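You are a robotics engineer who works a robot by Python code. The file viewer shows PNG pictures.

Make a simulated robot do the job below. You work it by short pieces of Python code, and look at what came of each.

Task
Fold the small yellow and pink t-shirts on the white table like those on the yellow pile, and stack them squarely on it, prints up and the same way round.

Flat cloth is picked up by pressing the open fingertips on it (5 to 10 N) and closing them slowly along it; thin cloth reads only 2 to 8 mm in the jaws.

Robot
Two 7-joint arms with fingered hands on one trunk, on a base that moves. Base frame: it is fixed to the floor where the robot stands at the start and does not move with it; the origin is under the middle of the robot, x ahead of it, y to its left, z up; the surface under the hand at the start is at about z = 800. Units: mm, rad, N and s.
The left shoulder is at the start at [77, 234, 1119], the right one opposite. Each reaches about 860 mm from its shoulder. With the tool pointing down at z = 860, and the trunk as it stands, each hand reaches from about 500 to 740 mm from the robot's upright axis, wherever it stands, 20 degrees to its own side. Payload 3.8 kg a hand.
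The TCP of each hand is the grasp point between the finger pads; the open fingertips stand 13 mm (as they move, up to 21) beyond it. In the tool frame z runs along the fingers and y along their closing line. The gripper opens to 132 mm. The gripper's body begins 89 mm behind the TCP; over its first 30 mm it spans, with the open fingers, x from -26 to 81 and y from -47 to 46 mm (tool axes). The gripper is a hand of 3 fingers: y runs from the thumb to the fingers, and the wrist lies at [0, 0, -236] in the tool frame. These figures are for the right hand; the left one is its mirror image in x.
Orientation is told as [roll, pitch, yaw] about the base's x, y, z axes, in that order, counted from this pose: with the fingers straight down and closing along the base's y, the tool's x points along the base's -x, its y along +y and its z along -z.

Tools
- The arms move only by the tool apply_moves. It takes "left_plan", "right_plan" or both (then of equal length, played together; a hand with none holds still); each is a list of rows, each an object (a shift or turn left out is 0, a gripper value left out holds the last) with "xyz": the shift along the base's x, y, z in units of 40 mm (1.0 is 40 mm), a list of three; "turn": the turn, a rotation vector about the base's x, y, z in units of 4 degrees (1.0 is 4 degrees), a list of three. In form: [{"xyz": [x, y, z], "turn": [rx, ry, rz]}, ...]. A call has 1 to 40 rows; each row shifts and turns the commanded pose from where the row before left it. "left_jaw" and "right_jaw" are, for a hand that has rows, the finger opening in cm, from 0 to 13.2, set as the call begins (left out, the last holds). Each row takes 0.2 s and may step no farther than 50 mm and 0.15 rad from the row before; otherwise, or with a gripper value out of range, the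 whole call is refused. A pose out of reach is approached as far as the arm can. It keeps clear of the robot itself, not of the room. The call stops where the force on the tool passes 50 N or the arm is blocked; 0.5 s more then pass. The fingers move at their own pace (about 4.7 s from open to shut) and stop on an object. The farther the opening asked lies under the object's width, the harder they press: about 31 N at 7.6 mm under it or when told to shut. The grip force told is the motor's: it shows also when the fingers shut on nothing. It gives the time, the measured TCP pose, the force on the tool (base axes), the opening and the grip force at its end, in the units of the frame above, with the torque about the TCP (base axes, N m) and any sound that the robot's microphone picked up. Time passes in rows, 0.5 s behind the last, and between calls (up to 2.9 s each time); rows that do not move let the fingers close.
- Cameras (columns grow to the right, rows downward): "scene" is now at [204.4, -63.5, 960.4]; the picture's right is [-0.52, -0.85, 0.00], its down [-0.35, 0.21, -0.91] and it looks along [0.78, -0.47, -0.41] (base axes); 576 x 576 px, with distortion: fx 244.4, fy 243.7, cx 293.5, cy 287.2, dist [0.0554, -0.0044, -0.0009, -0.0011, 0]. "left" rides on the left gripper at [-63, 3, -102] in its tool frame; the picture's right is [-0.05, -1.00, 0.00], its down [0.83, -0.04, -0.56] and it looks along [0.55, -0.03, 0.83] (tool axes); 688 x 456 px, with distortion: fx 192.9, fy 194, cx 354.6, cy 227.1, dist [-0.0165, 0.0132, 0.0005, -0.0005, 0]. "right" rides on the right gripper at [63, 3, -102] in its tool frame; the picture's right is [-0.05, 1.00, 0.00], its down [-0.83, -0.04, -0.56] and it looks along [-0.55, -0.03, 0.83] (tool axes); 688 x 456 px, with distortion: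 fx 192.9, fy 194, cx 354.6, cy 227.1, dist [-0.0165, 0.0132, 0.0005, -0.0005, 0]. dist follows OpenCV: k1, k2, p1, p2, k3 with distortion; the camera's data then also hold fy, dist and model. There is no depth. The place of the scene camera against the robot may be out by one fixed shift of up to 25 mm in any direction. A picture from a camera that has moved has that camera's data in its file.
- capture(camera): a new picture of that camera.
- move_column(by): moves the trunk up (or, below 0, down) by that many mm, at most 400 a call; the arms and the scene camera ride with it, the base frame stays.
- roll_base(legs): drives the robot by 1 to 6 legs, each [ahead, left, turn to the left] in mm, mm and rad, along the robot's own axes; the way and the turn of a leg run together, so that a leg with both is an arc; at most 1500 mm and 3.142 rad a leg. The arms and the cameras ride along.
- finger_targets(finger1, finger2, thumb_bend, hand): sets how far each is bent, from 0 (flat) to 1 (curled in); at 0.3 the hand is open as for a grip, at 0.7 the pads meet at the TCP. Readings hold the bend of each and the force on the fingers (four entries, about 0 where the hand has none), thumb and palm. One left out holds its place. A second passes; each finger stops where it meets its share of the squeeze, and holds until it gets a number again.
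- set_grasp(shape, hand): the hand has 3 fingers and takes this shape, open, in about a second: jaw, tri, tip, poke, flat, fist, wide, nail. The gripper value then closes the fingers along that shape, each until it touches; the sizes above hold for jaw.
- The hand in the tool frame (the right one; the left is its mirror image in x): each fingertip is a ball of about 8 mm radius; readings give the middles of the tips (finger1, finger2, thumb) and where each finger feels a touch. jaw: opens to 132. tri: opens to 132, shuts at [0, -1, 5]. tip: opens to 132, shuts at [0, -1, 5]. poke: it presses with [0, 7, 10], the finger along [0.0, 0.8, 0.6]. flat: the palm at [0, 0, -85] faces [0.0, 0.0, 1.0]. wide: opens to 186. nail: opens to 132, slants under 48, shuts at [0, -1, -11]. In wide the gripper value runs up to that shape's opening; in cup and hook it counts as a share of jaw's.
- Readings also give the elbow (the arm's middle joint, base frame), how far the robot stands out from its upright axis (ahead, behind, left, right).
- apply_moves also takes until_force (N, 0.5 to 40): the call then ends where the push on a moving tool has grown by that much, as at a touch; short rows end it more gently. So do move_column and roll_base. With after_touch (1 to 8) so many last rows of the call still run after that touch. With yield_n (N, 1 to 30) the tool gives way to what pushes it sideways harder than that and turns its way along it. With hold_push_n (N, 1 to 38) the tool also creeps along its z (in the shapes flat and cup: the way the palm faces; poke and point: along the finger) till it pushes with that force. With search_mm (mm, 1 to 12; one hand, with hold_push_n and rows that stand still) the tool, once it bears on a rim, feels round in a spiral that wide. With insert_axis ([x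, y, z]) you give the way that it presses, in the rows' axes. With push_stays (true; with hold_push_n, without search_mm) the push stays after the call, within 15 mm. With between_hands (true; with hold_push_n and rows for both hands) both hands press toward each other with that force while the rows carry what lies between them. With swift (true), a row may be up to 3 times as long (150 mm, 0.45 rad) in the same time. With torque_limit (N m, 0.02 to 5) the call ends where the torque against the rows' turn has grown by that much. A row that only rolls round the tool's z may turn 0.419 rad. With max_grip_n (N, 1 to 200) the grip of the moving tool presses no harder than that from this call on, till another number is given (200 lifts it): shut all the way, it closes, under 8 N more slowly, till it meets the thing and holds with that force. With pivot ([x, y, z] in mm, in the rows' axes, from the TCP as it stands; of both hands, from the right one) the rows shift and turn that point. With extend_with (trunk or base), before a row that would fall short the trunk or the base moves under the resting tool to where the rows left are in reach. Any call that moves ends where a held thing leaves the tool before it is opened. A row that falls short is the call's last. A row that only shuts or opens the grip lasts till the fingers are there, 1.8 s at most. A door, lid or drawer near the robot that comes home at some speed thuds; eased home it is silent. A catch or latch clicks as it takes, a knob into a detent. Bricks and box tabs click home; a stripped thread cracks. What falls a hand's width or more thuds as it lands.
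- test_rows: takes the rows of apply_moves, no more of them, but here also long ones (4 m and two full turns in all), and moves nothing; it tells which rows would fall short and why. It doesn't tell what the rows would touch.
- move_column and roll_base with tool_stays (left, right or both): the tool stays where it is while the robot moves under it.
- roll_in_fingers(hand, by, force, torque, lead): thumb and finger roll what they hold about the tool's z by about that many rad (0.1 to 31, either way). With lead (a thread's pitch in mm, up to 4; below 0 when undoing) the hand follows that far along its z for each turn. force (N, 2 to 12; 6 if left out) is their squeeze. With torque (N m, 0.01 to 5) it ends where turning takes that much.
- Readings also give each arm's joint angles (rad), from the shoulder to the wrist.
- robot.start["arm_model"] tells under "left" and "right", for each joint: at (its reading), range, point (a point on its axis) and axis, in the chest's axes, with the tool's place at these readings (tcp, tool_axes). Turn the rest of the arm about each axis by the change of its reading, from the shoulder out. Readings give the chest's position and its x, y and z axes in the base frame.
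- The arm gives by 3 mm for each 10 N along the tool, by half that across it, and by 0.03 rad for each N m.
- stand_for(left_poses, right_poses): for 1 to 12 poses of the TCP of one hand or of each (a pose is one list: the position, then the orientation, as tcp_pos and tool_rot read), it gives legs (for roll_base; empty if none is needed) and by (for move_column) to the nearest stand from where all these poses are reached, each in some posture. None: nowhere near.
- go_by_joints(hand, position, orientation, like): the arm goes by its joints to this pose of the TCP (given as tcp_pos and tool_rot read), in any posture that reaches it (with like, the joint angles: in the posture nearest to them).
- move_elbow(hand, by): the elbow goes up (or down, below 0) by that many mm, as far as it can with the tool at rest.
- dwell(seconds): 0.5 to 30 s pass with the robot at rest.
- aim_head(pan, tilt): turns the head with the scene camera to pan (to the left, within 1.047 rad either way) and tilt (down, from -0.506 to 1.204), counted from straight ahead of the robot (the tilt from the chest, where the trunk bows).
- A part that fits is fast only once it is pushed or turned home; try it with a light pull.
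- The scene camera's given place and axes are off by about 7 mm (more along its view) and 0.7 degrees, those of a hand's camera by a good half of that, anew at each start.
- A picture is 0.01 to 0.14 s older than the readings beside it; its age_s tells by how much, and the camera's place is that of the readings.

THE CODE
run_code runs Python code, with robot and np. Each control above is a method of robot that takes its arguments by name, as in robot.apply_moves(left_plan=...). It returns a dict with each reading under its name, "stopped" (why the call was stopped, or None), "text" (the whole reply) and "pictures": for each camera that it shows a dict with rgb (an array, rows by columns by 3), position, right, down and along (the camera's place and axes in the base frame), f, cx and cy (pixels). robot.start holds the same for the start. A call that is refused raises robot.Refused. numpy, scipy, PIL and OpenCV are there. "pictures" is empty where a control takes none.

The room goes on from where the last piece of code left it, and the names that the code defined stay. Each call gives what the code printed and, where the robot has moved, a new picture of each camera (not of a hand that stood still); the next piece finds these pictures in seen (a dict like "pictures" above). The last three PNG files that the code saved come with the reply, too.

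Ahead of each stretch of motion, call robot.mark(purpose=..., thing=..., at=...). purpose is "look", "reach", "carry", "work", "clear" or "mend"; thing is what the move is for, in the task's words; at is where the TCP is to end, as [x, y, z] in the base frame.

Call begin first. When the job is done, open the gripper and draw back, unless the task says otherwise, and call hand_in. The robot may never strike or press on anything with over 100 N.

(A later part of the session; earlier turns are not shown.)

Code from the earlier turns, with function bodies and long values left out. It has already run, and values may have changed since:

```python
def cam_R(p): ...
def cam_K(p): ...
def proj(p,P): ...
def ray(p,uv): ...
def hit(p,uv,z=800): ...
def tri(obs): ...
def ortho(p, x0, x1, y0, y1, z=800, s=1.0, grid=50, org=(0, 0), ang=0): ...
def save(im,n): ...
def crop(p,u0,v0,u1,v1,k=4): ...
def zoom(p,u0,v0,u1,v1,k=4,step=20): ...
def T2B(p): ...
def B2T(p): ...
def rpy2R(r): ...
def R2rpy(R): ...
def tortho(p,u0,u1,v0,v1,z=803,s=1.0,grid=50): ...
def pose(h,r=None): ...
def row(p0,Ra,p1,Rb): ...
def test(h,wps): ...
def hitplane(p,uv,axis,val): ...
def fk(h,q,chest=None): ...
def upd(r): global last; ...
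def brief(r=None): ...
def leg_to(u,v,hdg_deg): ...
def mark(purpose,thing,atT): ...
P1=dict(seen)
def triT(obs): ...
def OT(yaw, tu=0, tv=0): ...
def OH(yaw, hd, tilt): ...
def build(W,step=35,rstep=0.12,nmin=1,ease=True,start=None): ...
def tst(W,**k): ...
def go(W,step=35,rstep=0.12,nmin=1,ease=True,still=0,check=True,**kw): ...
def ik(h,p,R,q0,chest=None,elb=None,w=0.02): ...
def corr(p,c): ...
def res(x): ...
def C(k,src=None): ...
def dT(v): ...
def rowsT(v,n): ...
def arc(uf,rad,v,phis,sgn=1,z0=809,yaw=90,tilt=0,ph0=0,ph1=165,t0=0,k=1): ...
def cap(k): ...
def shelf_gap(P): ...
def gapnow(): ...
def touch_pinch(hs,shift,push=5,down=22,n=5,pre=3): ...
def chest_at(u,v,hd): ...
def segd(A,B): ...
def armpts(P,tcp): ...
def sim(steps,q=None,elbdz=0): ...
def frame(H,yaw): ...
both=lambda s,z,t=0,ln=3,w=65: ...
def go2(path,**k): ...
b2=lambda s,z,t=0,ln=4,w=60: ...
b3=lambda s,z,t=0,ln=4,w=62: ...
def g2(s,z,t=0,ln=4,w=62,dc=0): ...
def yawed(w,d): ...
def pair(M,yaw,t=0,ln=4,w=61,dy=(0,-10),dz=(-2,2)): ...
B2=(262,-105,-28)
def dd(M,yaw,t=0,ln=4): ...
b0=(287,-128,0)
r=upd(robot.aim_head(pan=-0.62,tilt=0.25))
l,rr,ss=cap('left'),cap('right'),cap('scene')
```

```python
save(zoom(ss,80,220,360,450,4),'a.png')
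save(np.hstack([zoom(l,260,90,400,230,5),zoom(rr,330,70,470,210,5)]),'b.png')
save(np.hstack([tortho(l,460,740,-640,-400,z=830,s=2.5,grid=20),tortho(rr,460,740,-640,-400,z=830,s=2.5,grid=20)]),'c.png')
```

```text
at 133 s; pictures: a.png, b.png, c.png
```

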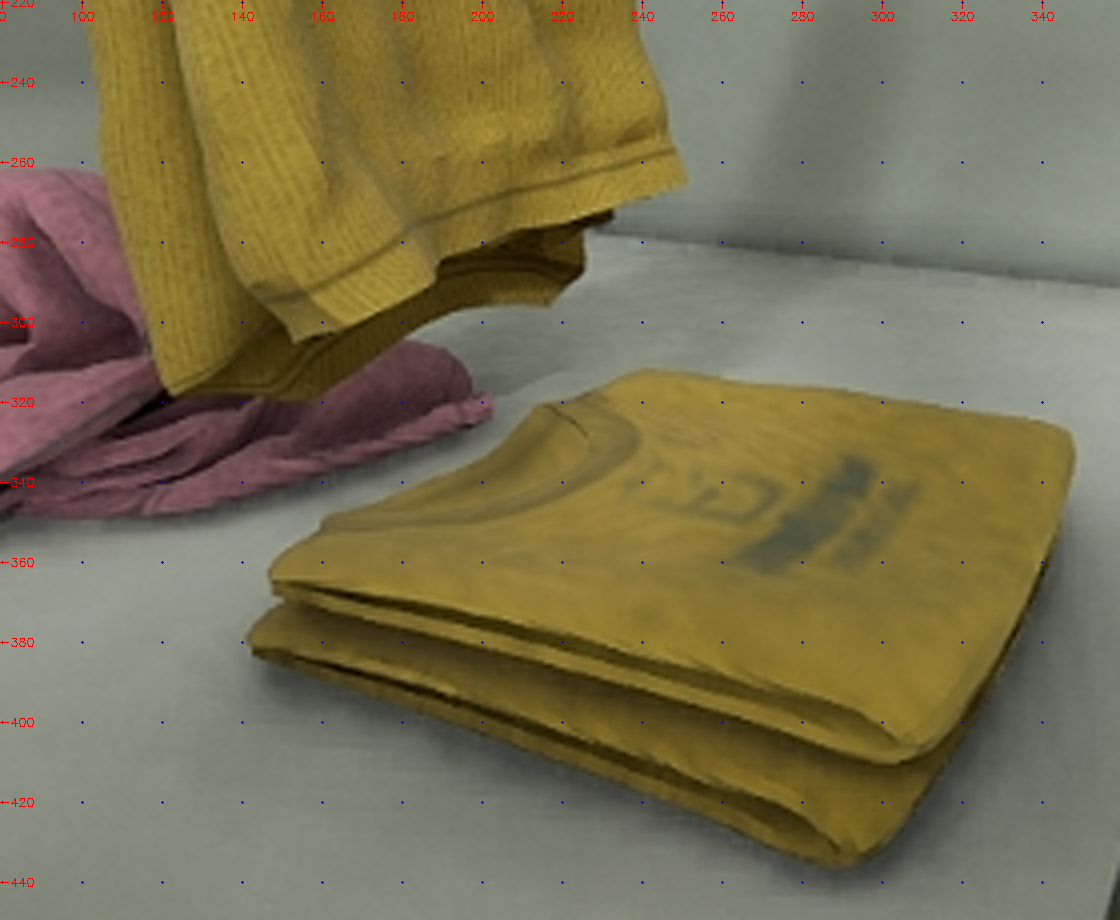

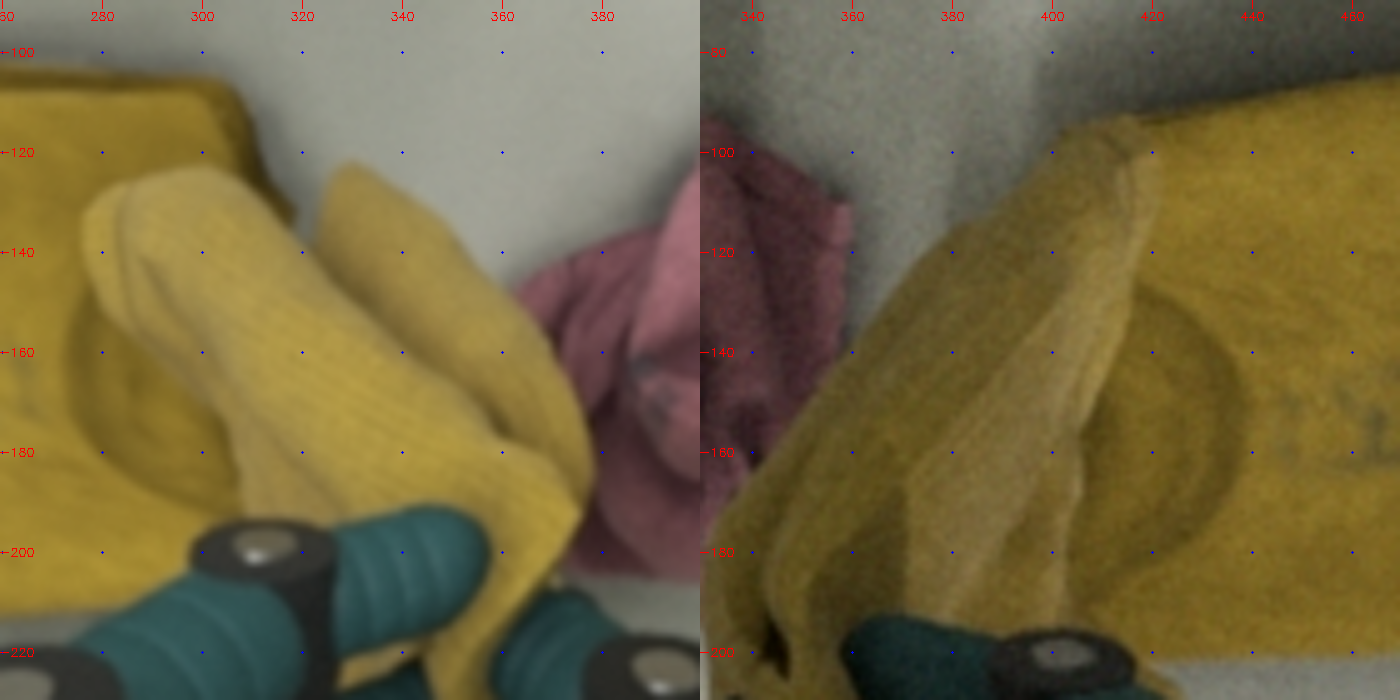

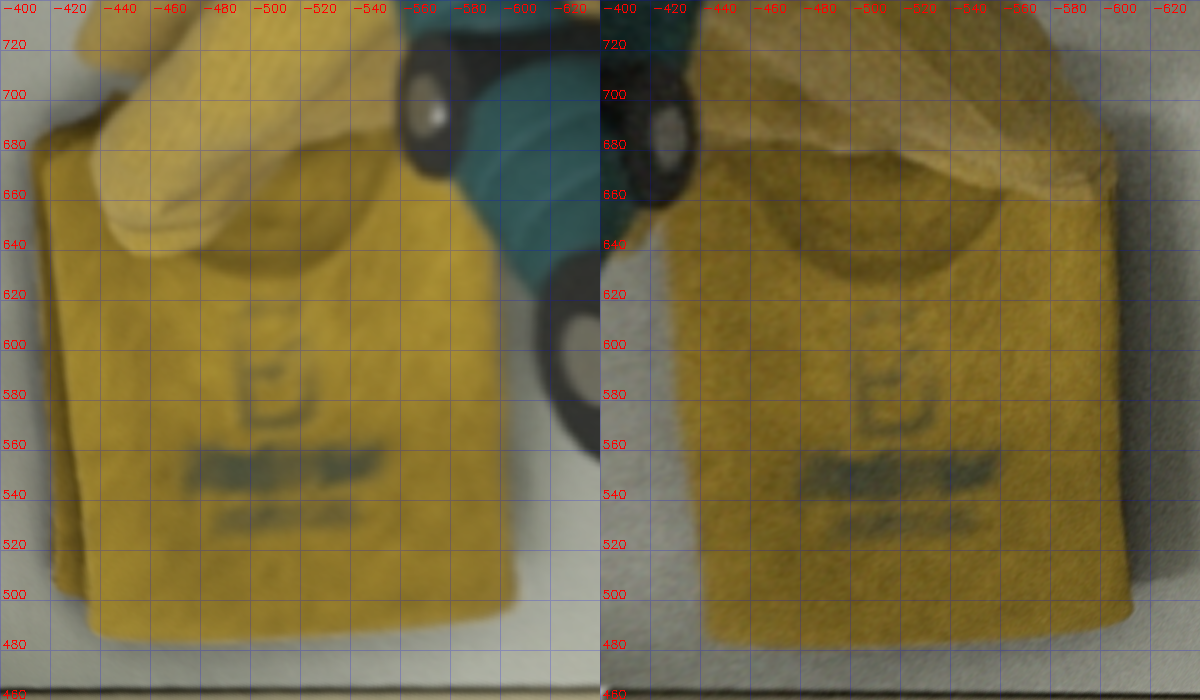

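```python
print('hemL',triT([(ss,(153,305)),(l,(281,129))]))
print('hemR',triT([(ss,(251,265)),(rr,(421,102))]))
print('shL',triT([(ss,(122,319)),(l,(329,122))]))
print('pile shL',triT([(ss,(147,364)),(l,(299,108))]))
print('pile text',triT([(ss,(283,347)),(l,(217,166)),(rr,(497,149))]),triT([(l,(217,166)),(rr,(497,149))]))
```

```text
hemL (array([ 645.9, -429.8,  905.9]), [array([ 2.8, -0.8]), array([ 1. , -1.9])])
hemR (array([ 656.5, -606.7,  919. ]), [array([-0.2, -0. ]), array([ 0.3, -0.3])])
shL (array([ 706.4, -425.1,  880.6]), [array([-3.7,  0.9]), array([-1.2,  2.2])])
pile shL (array([ 669.8, -420.1,  835. ]), [array([-5.1,  1.8]), array([-1.5,  3. ])])
pile text (array([ 547.9, -517.5,  831.5]), [array([0.6, 3.6]), array([0.8, 4.6]), array([-2. ,  3.8])]) (array([ 542.6, -517.1,  814. ]), [array([-0.7,  0.1]), array([-0.7, -0. ])])
at 133 s; pictures: none, as the robot has not moved
```

```python
go2([dd([725,-503,1055],93,-18),dd([730,-503,1025],93,-18),dd([712,-504,1003],93,-19),dd([680,-506,997],93,-20),dd([645,-508,990],93,-22)],step=12)
l,rr,ss=cap('left'),cap('right'),cap('scene')
save(crop(ss,60,150,360,450,3),'a.png')
```

```text
t 137.1 stopped None
left T [ 641.1 -447.5  988.3] rpyT [-21.8   4.5  94.1] F [ 0.2 -0.3 -0.4] gap 2.7 grip 30.8 elb [ 647. -154. 1239.] q [ 2.39  0.3  -1.53  1.35 -1.51  1.54  2.1 ]
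right T [ 648.4 -568.8  991.8] rpyT [-21.3  -6.9  86.5] F [ 0.6 -0.7  0. ] gap 5.2 grip 30.7 elb [ 278. -666. 1149.] q [ 1.67  1.39 -0.94  1.81  1.68 -1.38 -2.7 ]
base T [ 265. -103.] hdgT -27.7
at 138 s; pictures: scene, right, left, a.png
```

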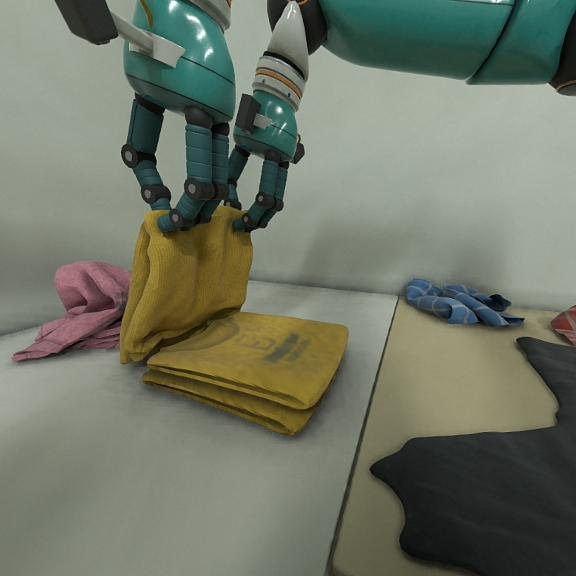

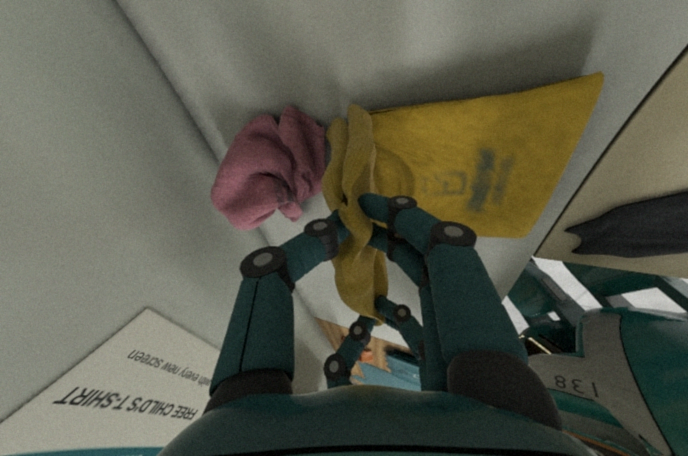

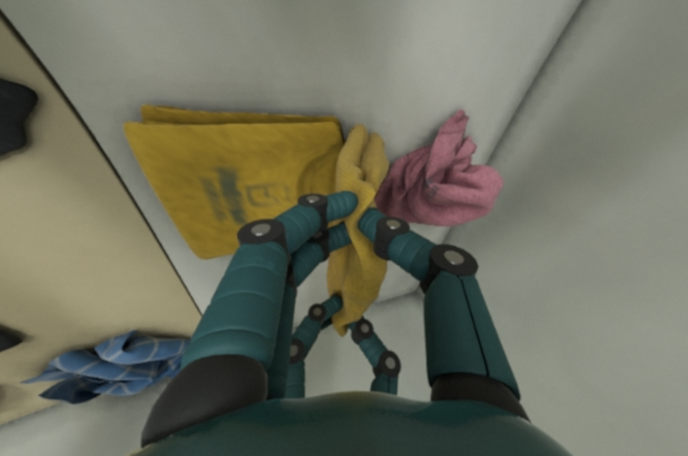

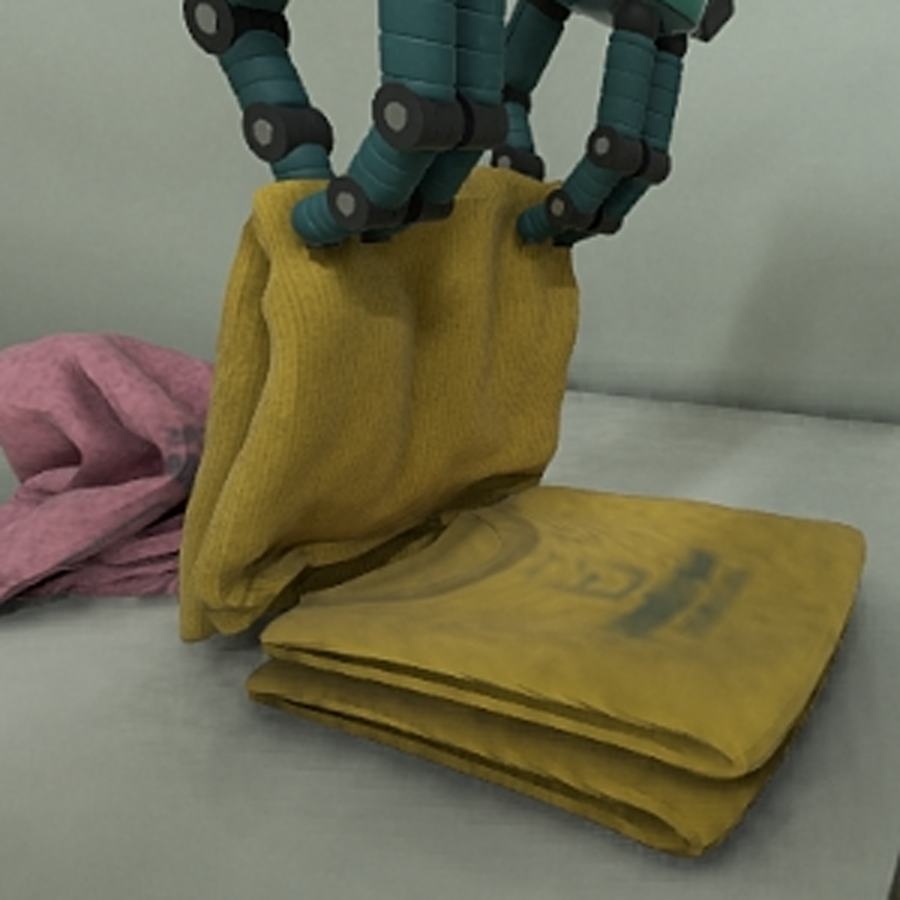

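```python
go2([dd([607,-510,976],93,-25),dd([568,-513,946],93,-29),dd([536,-516,910],93,-32),dd([516,-518,880],93,-35)],step=12)
l,rr,ss=cap('left'),cap('right'),cap('scene')
save(crop(ss,100,220,400,460,3),'a.png')
save(np.hstack([tortho(l,460,760,-640,-380,z=840,s=2.5,grid=20),tortho(rr,460,760,-640,-380,z=840,s=2.5,grid=20)]),'c.png')
```

```text
t 141.2 stopped None
left T [ 513.3 -456.4  877.8] rpyT [-35.1   5.2  93.2] F [ 0.3 -0.6  0.1] gap 2.9 grip 30.9 elb [ 549. -232. 1188.] q [ 2.4  -0.12 -1.67  1.36 -1.65  1.56  2.54]
right T [ 519.  -578.9  882.3] rpyT [-34.4  -8.4  87.4] F [ 0.8 -1.   0.3] gap 5.4 grip 31.2 elb [ 115. -642. 1198.] q [ 1.14  1.94 -1.02  2.31  1.52 -0.53 -2.72]
base T [ 265. -103.] hdgT -27.7
at 143 s; pictures: scene, right, left, a.png, c.png
```

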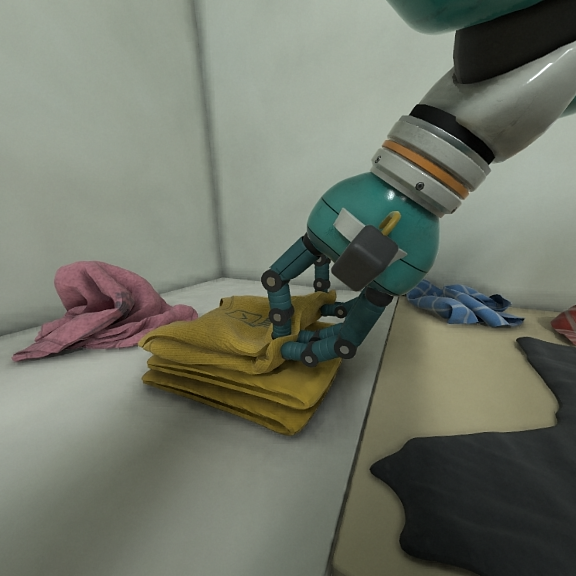

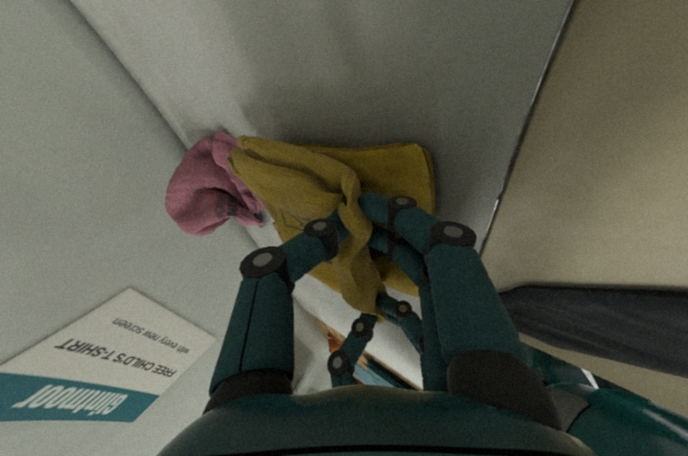

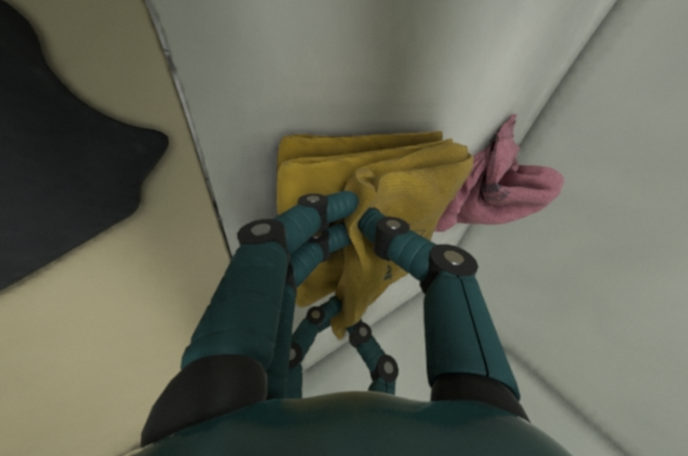

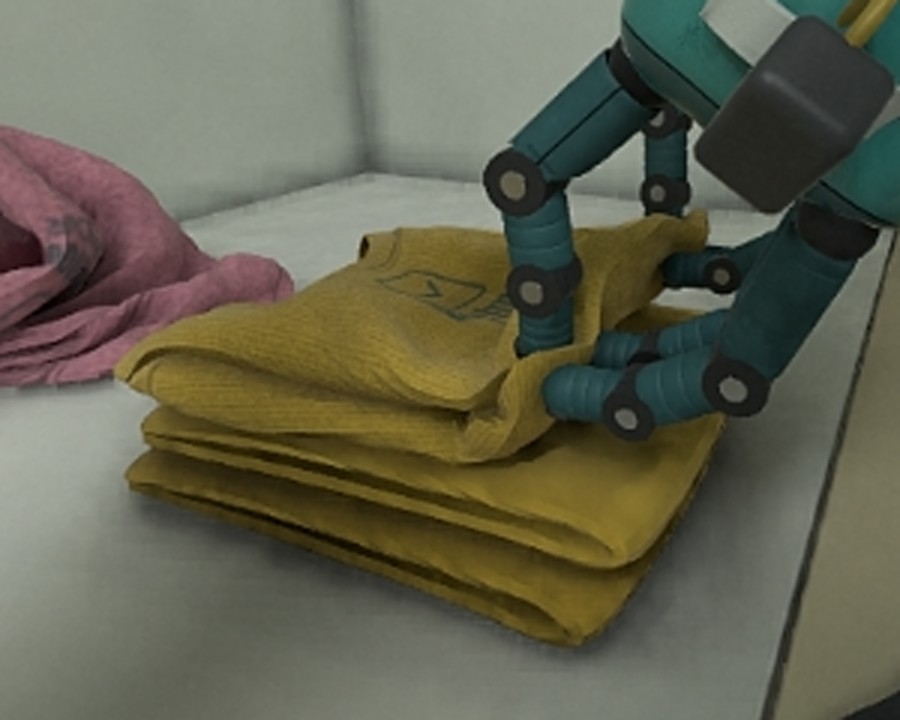

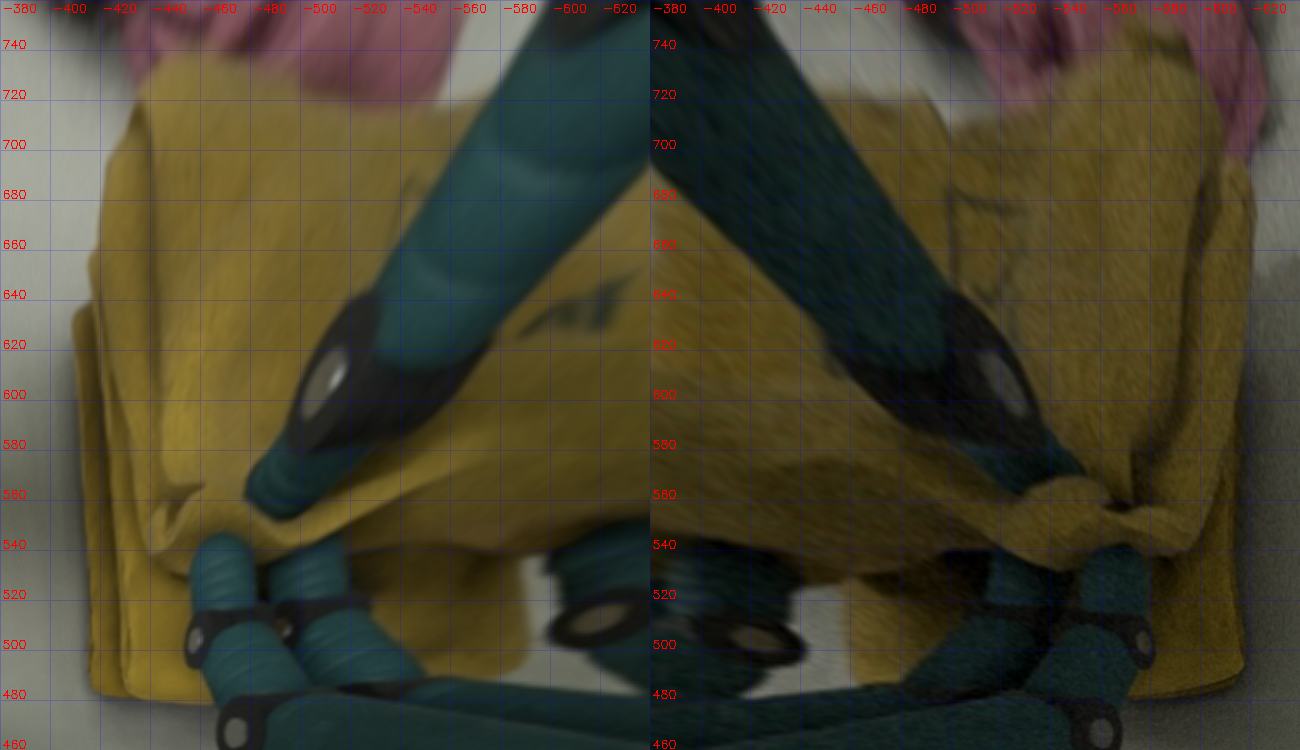

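```python
go2([dd([504,-519,868],93,-36),dd([494,-520,857],93,-37)],step=8)
l,rr,ss=cap('left'),cap('right'),cap('scene')
save(crop(ss,100,220,400,460,3),'a.png')
save(np.hstack([tortho(l,460,760,-640,-380,z=840,s=2.5,grid=20),tortho(rr,460,760,-640,-380,z=840,s=2.5,grid=20)]),'c.png')
```

```text
t 147.7 stopped None
left T [ 491.2 -459.3  856.2] rpyT [-37.    5.2  93.6] F [ 0.6 -0.5  3.6] gap 2.9 grip 31.0 elb [ 522. -244. 1170.] q [ 2.39 -0.22 -1.7   1.29 -1.66  1.57  2.58]
right T [ 497.6 -580.3  859.8] rpyT [-36.2  -8.4  87.9] F [ 1.4 -1.3  2.8] gap 5.4 grip 30.7 elb [ 105. -636. 1207.] q [ 1.06  1.99 -1.09  2.34  1.42 -0.37 -2.7 ]
base T [ 265. -103.] hdgT -27.7
at 149 s; pictures: scene, right, left, a.png, c.png
```

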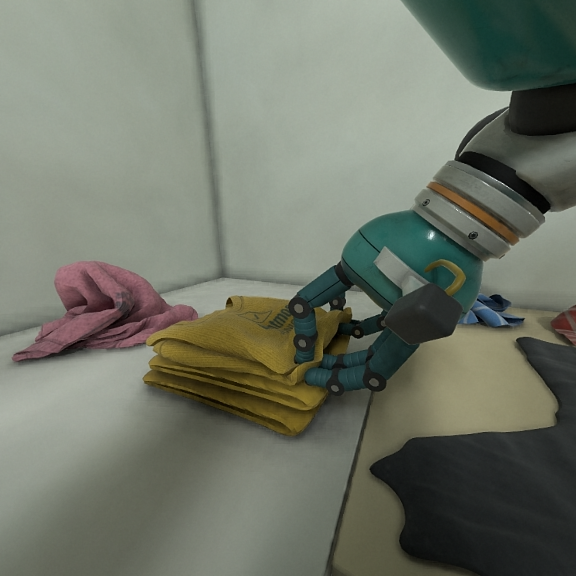

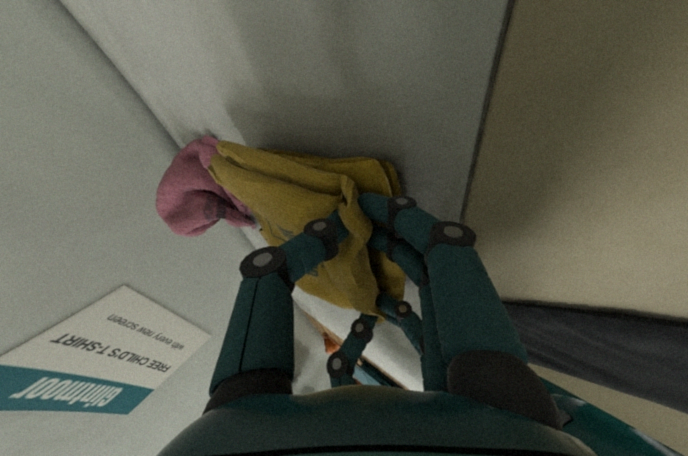

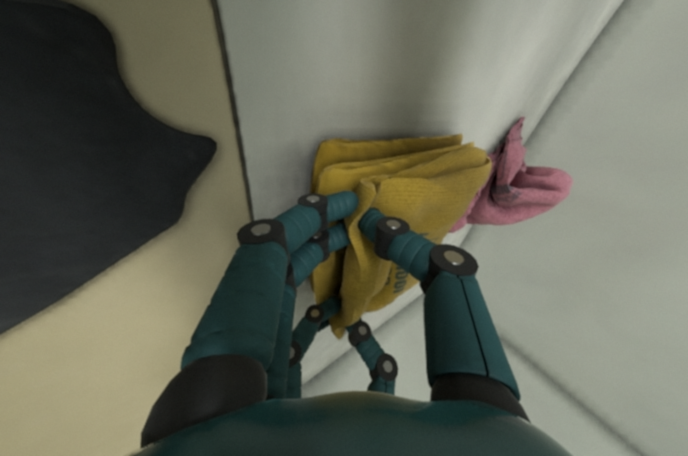

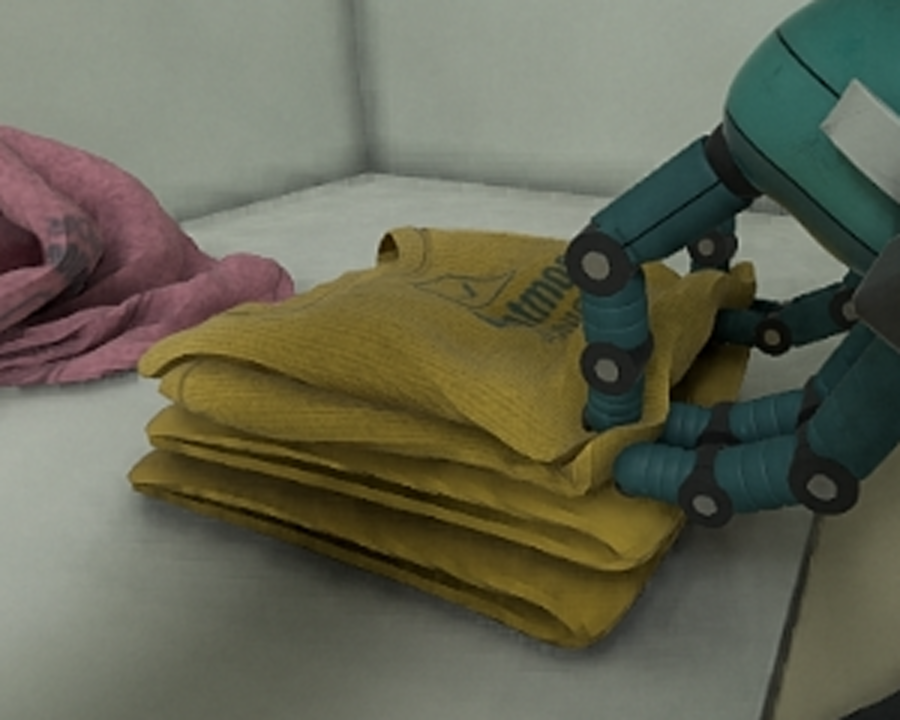

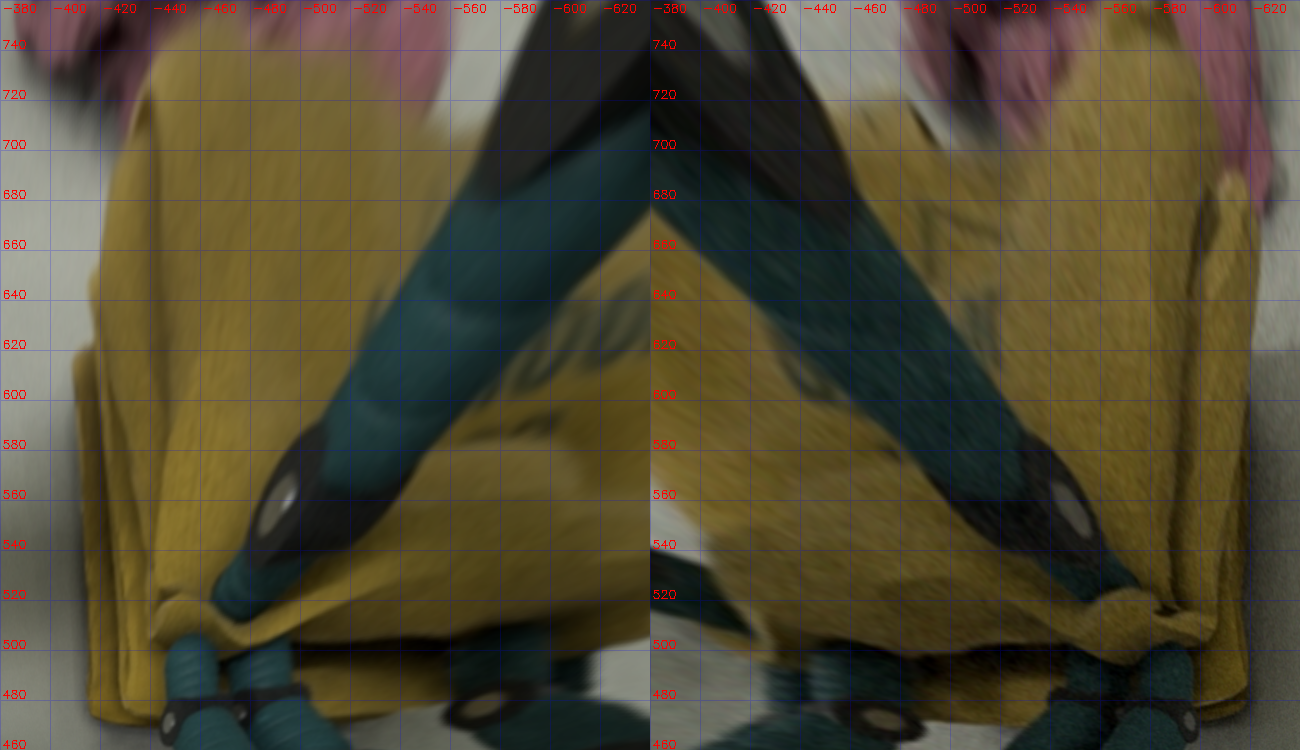

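```python
mark('clear','folded yellow t-shirt',[470,-520,900])
go2([dd([491,-520,864],93,-36),dd([484,-520,870],93,-34)],nmin=6,ease=False,left_jaw=3.4,right_jaw=3.4)
go2([dd([470,-520,878],93,-28),dd([465,-518,915],93,-18),dd([500,-515,965],90,-8)],step=20)
l,rr,ss=cap('left'),cap('right'),cap('scene')
save(crop(ss,100,220,400,460,3),'a.png')
save(np.hstack([tortho(l,460,760,-640,-380,z=855,s=2.5,grid=20),tortho(rr,460,760,-640,-380,z=855,s=2.5,grid=20)]),'c.png')
```

```text
t 151.7 stopped None
left T [ 480.7 -459.2  867.1] rpyT [-33.9   4.4  93.5] F [ 0.  -0.6  0.2] gap 34.2 grip 0.0 elb [ 528. -242. 1177.] q [ 2.4  -0.2  -1.65  1.3  -1.63  1.58  2.55]
right T [ 486.7 -581.8  870.9] rpyT [-33.6  -8.   87.4] F [ 0.4 -1.4  0.6] gap 31.2 grip 0.0 elb [  99. -629. 1218.] q [ 1.08  2.04 -1.07  2.35  1.54 -0.43 -2.78]
base T [ 265. -103.] hdgT -27.7
t 153.8 stopped None
left T [ 500.5 -454.   962.7] rpyT [-7.9  4.2 91.5] F [ 0.3 -0.5 -0.4] gap 34.2 grip 0.1 elb [ 625. -184. 1213.] q [ 2.33  0.17 -1.38  1.42 -1.42  1.52  2.26]
right T [ 499.7 -576.1  967.4] rpyT [-7.2 -5.  82. ] F [0.  0.  0.1] gap 32.5 grip 0.0 elb [ 179. -664. 1173.] q [ 1.46  1.7  -0.81  2.1   1.85 -1.49 -2.66]
base T [ 265. -103.] hdgT -27.7
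at 154 s; pictures: scene, right, left, a.png, c.png
```

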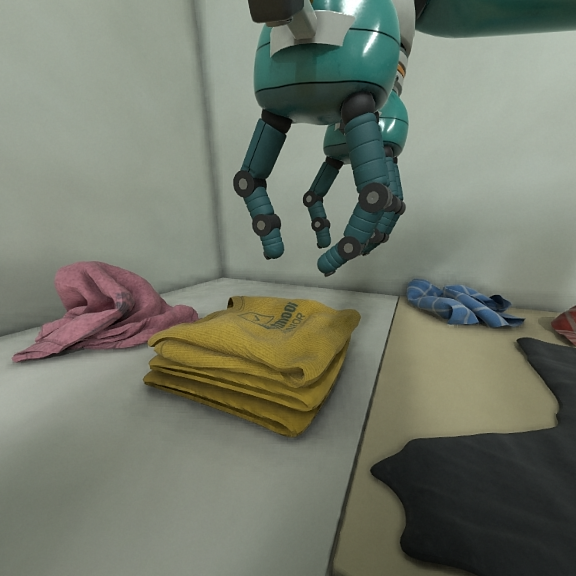

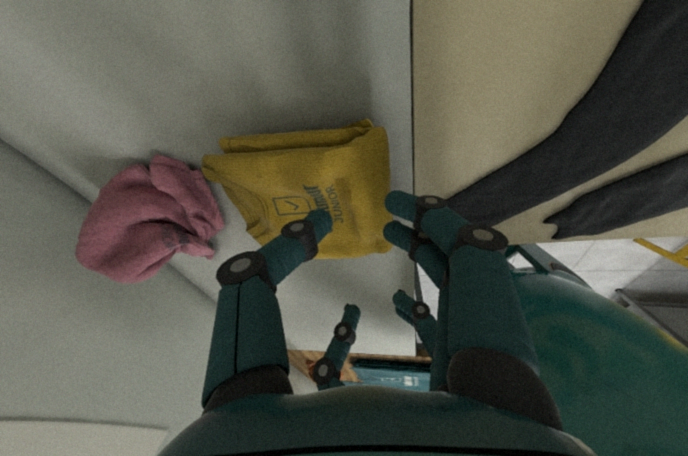

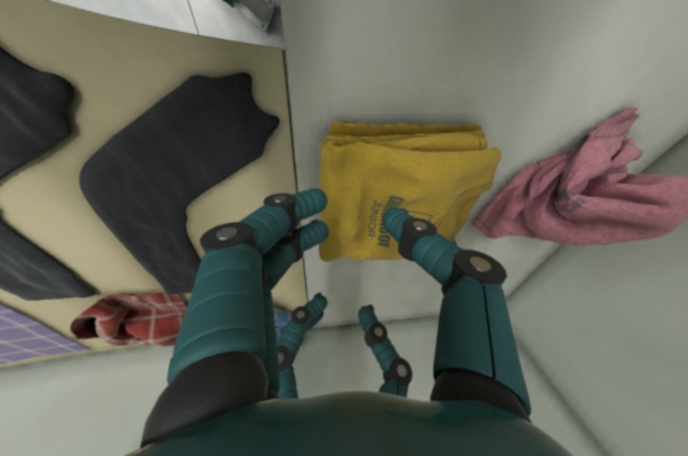

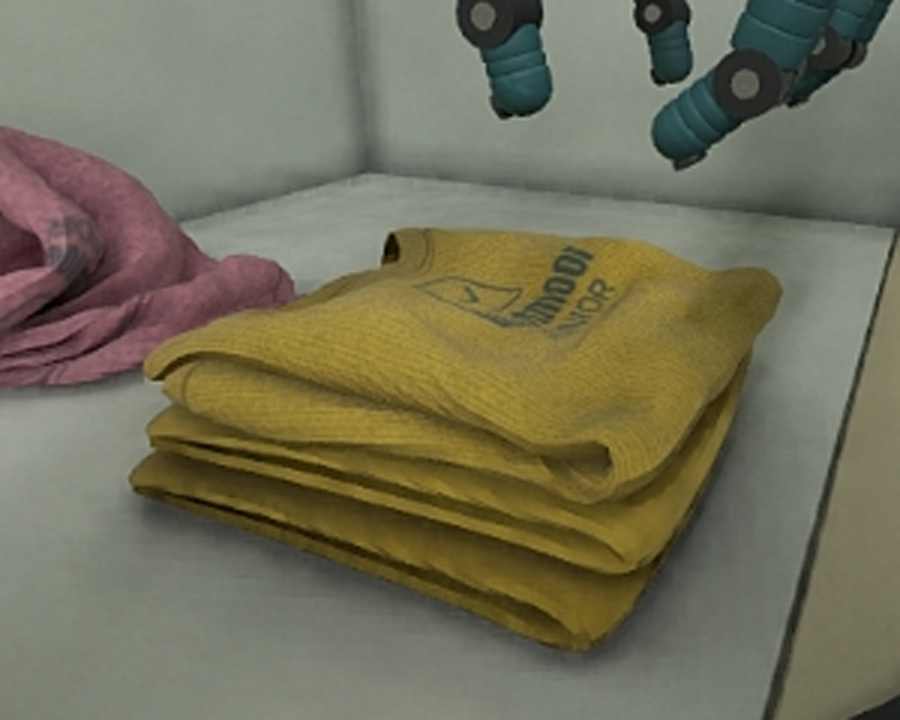

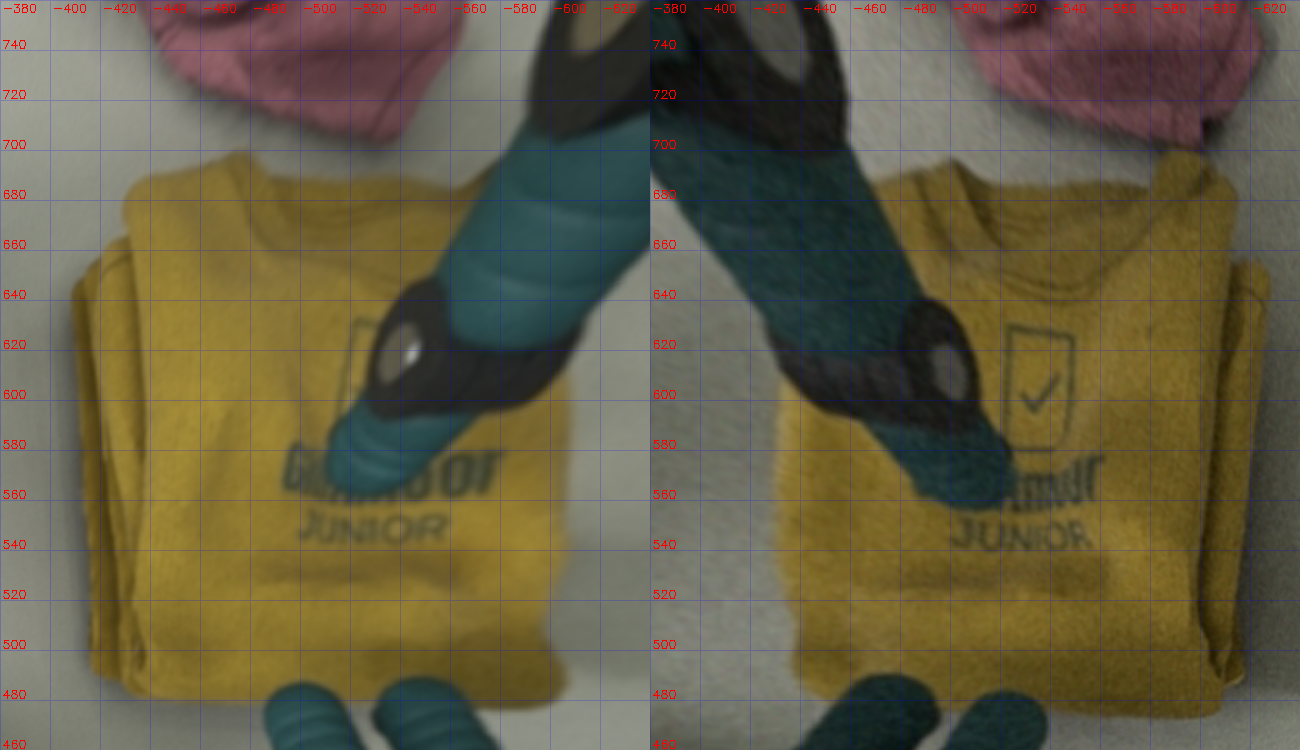

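```python
PY=dict(left=l,right=rr,scene=ss)
save(zoom(rr,60,110,400,300,4),'a.png')
save(zoom(l,310,90,688,280,3),'b.png')
save(zoom(ss,0,250,370,445,4),'c.png')
```

```text
at 154 s; pictures: a.png, b.png, c.png
```

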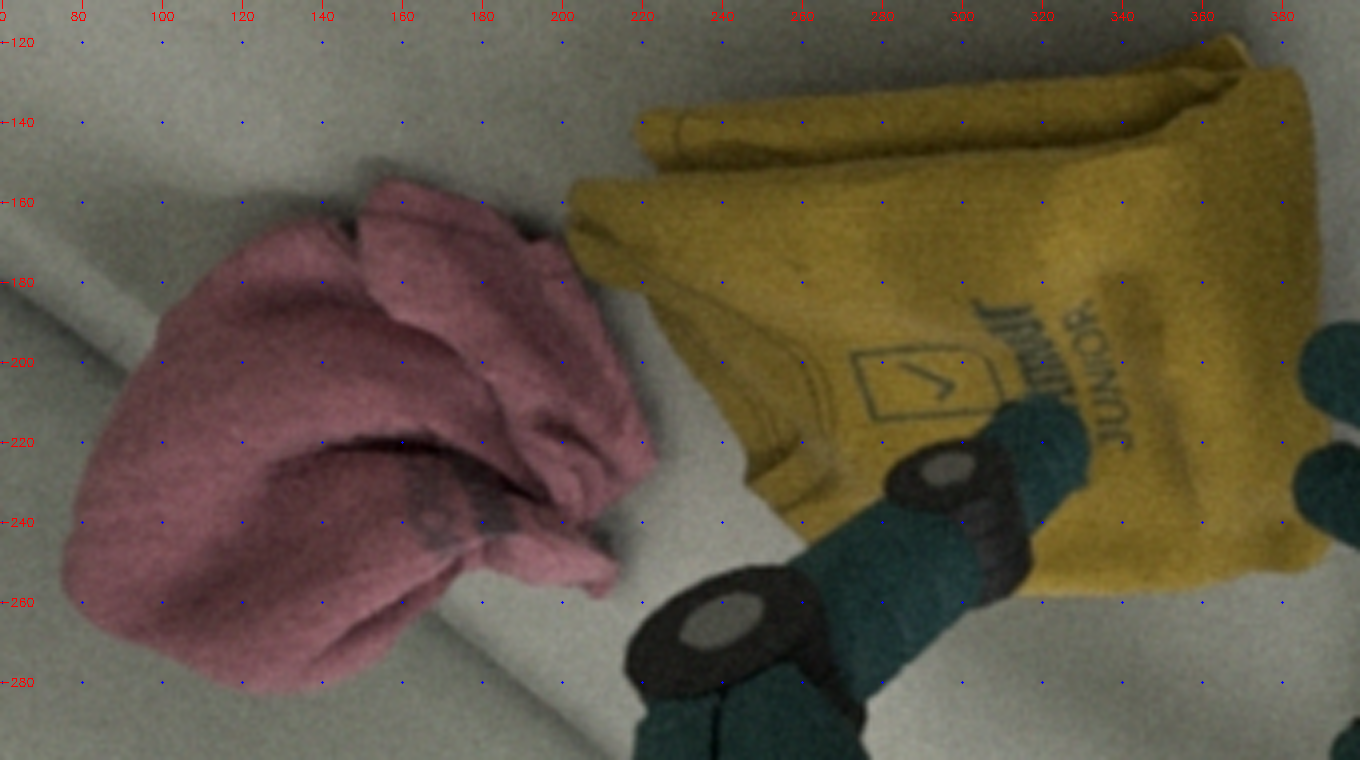

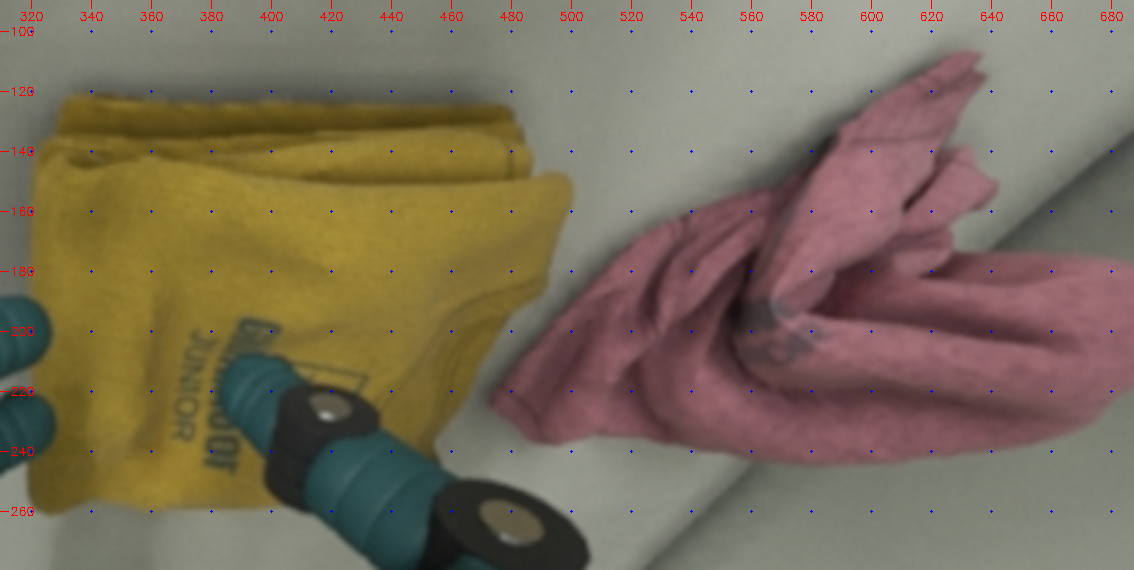

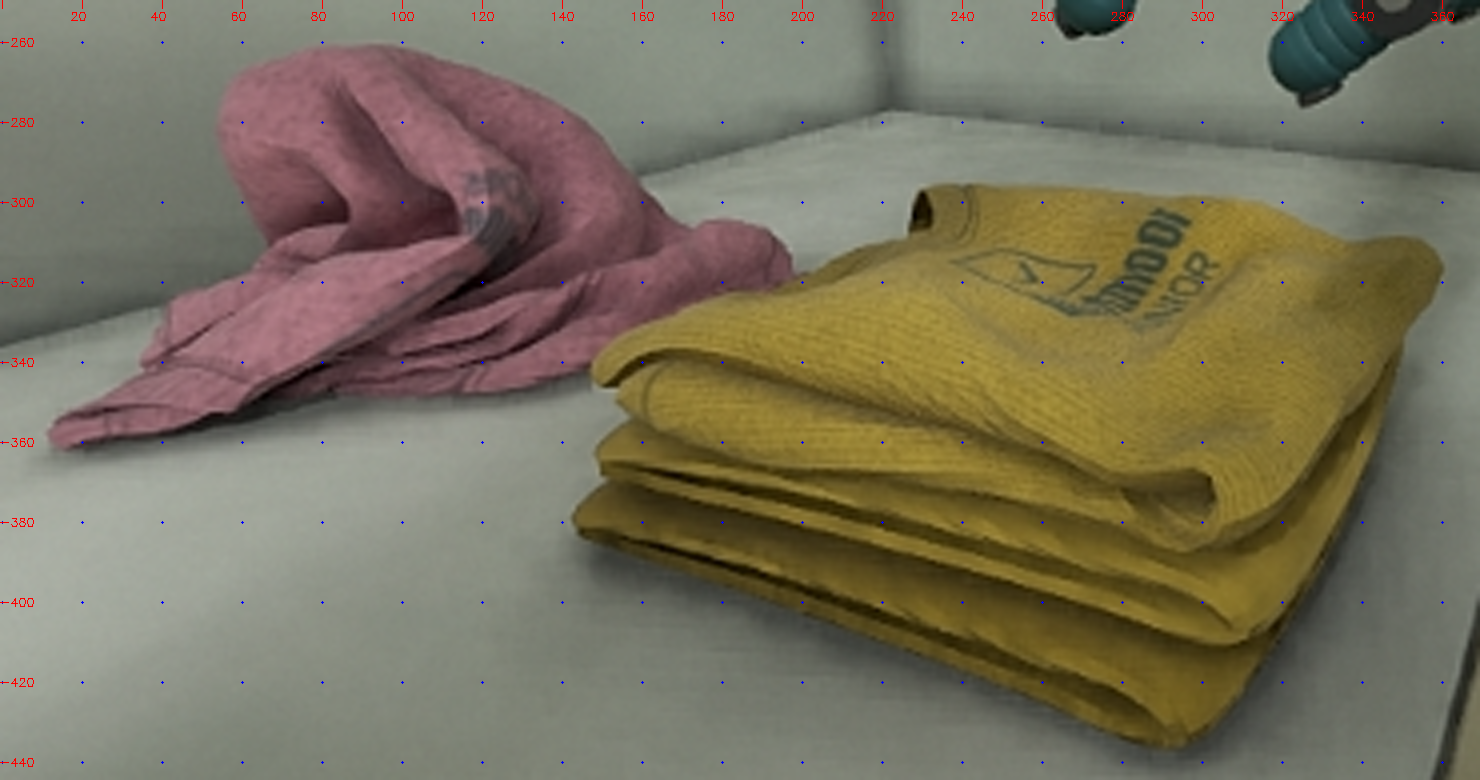

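```python
print('check',triT([(ss,(256.5,319.5)),(rr,(296.5,207.5))]))
print('shieldTR',triT([(ss,(252,312)),(rr,(272,197)),(l,(432,214))]))
print('R',triT([(ss,(303,314)),(rr,(330,186)),(l,(370,236))]))
print('shL',triT([(ss,(148,342)),(l,(499,149))]))
print('shR',triT([(ss,(230,297)),(rr,(203,156))]))
print('pink tip',triT([(ss,(12,359)),(l,(636,109)),(C('right',P1),(399.5,284.5))]))
print('pink print',triT([(ss,(123,305)),(l,(562,195)),(rr,(184,238))]))
print('pink top',triT([(ss,(88,261)),(C('scene',P1),(295,192)),(C('right',P1),(360,326))]))
print('pink near corner',triT([(l,(473,224)),(rr,(197,169)),(C('right',P1),(327,252))]))
save(tortho(C('right',P1),740,1040,-650,-350,z=810,s=3.5,grid=20),'a.png')
```

```text
check (array([ 597. , -532.7,  858.2]), [array([0.4, 0.3]), array([-0.5,  0.4])])
shieldTR (array([ 628.3, -542. ,  852.2]), [array([-9.2,  6.1]), array([1.8, 5. ]), array([-7.6, 11.3])])
R (array([ 542.9, -556.8,  863.2]), [array([-2.4,  2.6]), array([-0.8,  1.7]), array([-2.6,  3.2])])
shL (array([ 677.8, -432.1,  856.4]), [array([-2.9, -0.7]), array([-3.1,  1.2])])
shR (array([ 700.9, -609.3,  850.3]), [array([3.7, 3.3]), array([-6.2,  4.7])])
pink tip (array([ 891.4, -386.7,  809.6]), [array([-3.5, -0.5]), array([-2.7,  1.6]), array([-0.2, -0.5])])
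pink print (array([ 826. , -493.3,  854.6]), [array([-1.2,  3.3]), array([-1.8,  3.7]), array([-0.6,  2.4])])
pink top (array([ 913.5, -500.7,  921.3]), [array([-2.1,  1.5]), array([2.5, 0.7]), array([0.9, 1.9])])
pink near corner (array([ 775.4, -584.8,  791.7]), [array([ 0.6, -0.6]), array([0.6, 0.7]), array([-0.9, -0.1])])
at 154 s; pictures: a.png
```

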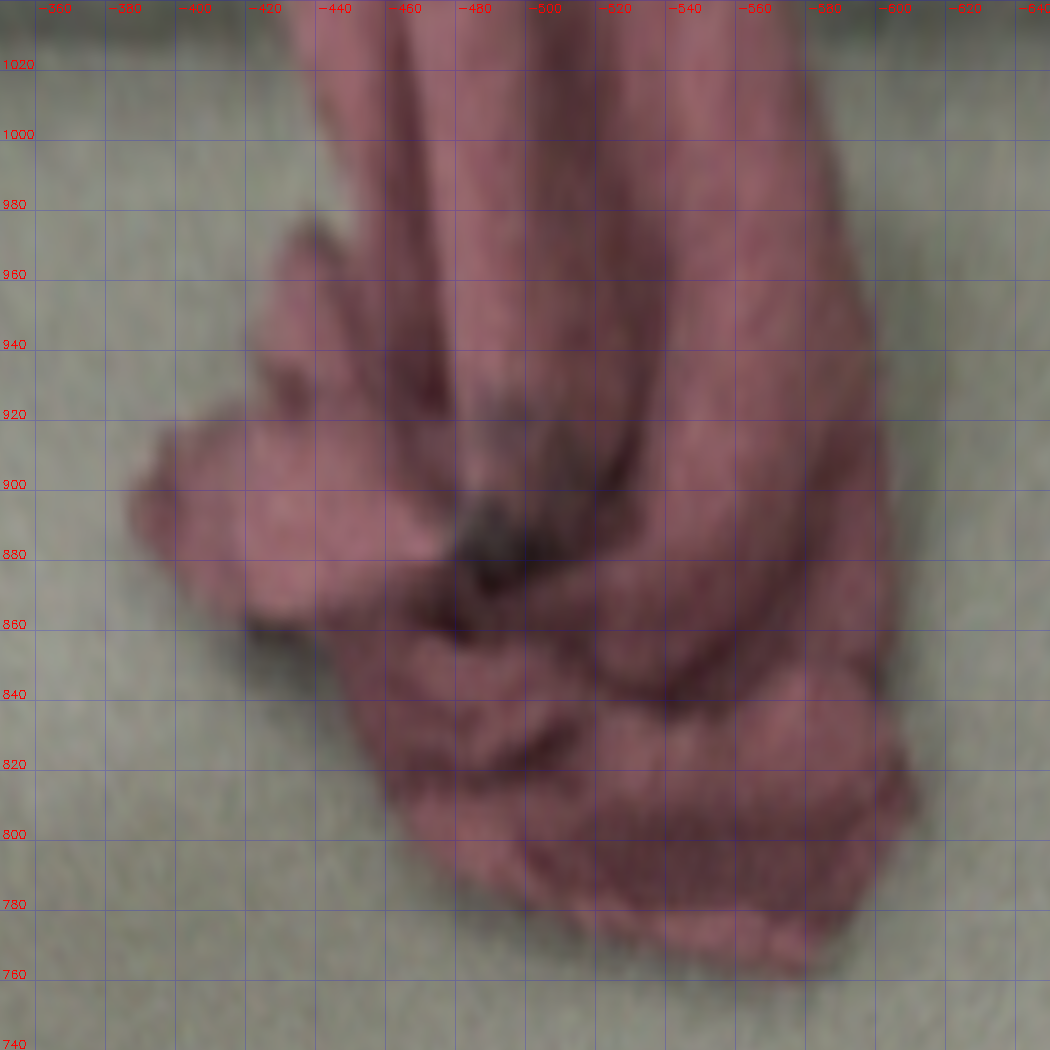

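```python
mark('reach','pink t-shirt',[800,-520,1000])
r=upd(robot.roll_base(legs=[leg_to(290,-135,0)]));brief(r)
go({'left':[([690,-230,1000],OT(90)),([680,-60,1020],OT(75))],'right':[([760,-480,1010],OT(60)),([815,-520,1010],OT(10))]},step=35,right_jaw=4.5)
l,rr,ss=cap('left'),cap('right'),cap('scene')
save(zoom(rr,230,110,480,340,5),'a.png')
```

```text
t 155.7 stopped None
left T [ 659.7 -335.8  962.3] rpyT [ -8.    4.2 119.2] F [ 0.7 -0.4 -0.3] gap 34.2 grip 0.0 elb [ 645.  -39. 1213.] q [ 2.33  0.17 -1.38  1.42 -1.42  1.52  2.26]
right T [ 716.  -443.6  967.4] rpyT [ -7.3  -5.  109.6] F [-0.   0.3 -0.1] gap 32.5 grip 0.0 elb [ 473. -671. 1173.] q [ 1.46  1.7  -0.81  2.1   1.85 -1.49 -2.66]
base T [ 292. -133.] hdgT -0.2
t 159.6 stopped None
left T [ 680.3  -59.8 1020. ] rpyT [-0.1  0.2 74.8] F [ 0.5 -0.3 -0.1] gap 34.2 grip 0.0 elb [ 647.  234. 1206.] q [ 2.08  1.   -1.13  2.04 -1.22  1.7   1.29]
right T [ 815.6 -519.8 1009.7] rpyT [ 0.1 -0.1 10.1] F [0.1 0.5 0. ] gap 43.8 grip 0.2 elb [ 551. -631. 1162.] q [ 1.7   1.43 -0.93  1.5   1.69 -1.84 -1.24]
base T [ 292. -133.] hdgT -0.2
at 160 s; pictures: scene, right, left, a.png
```

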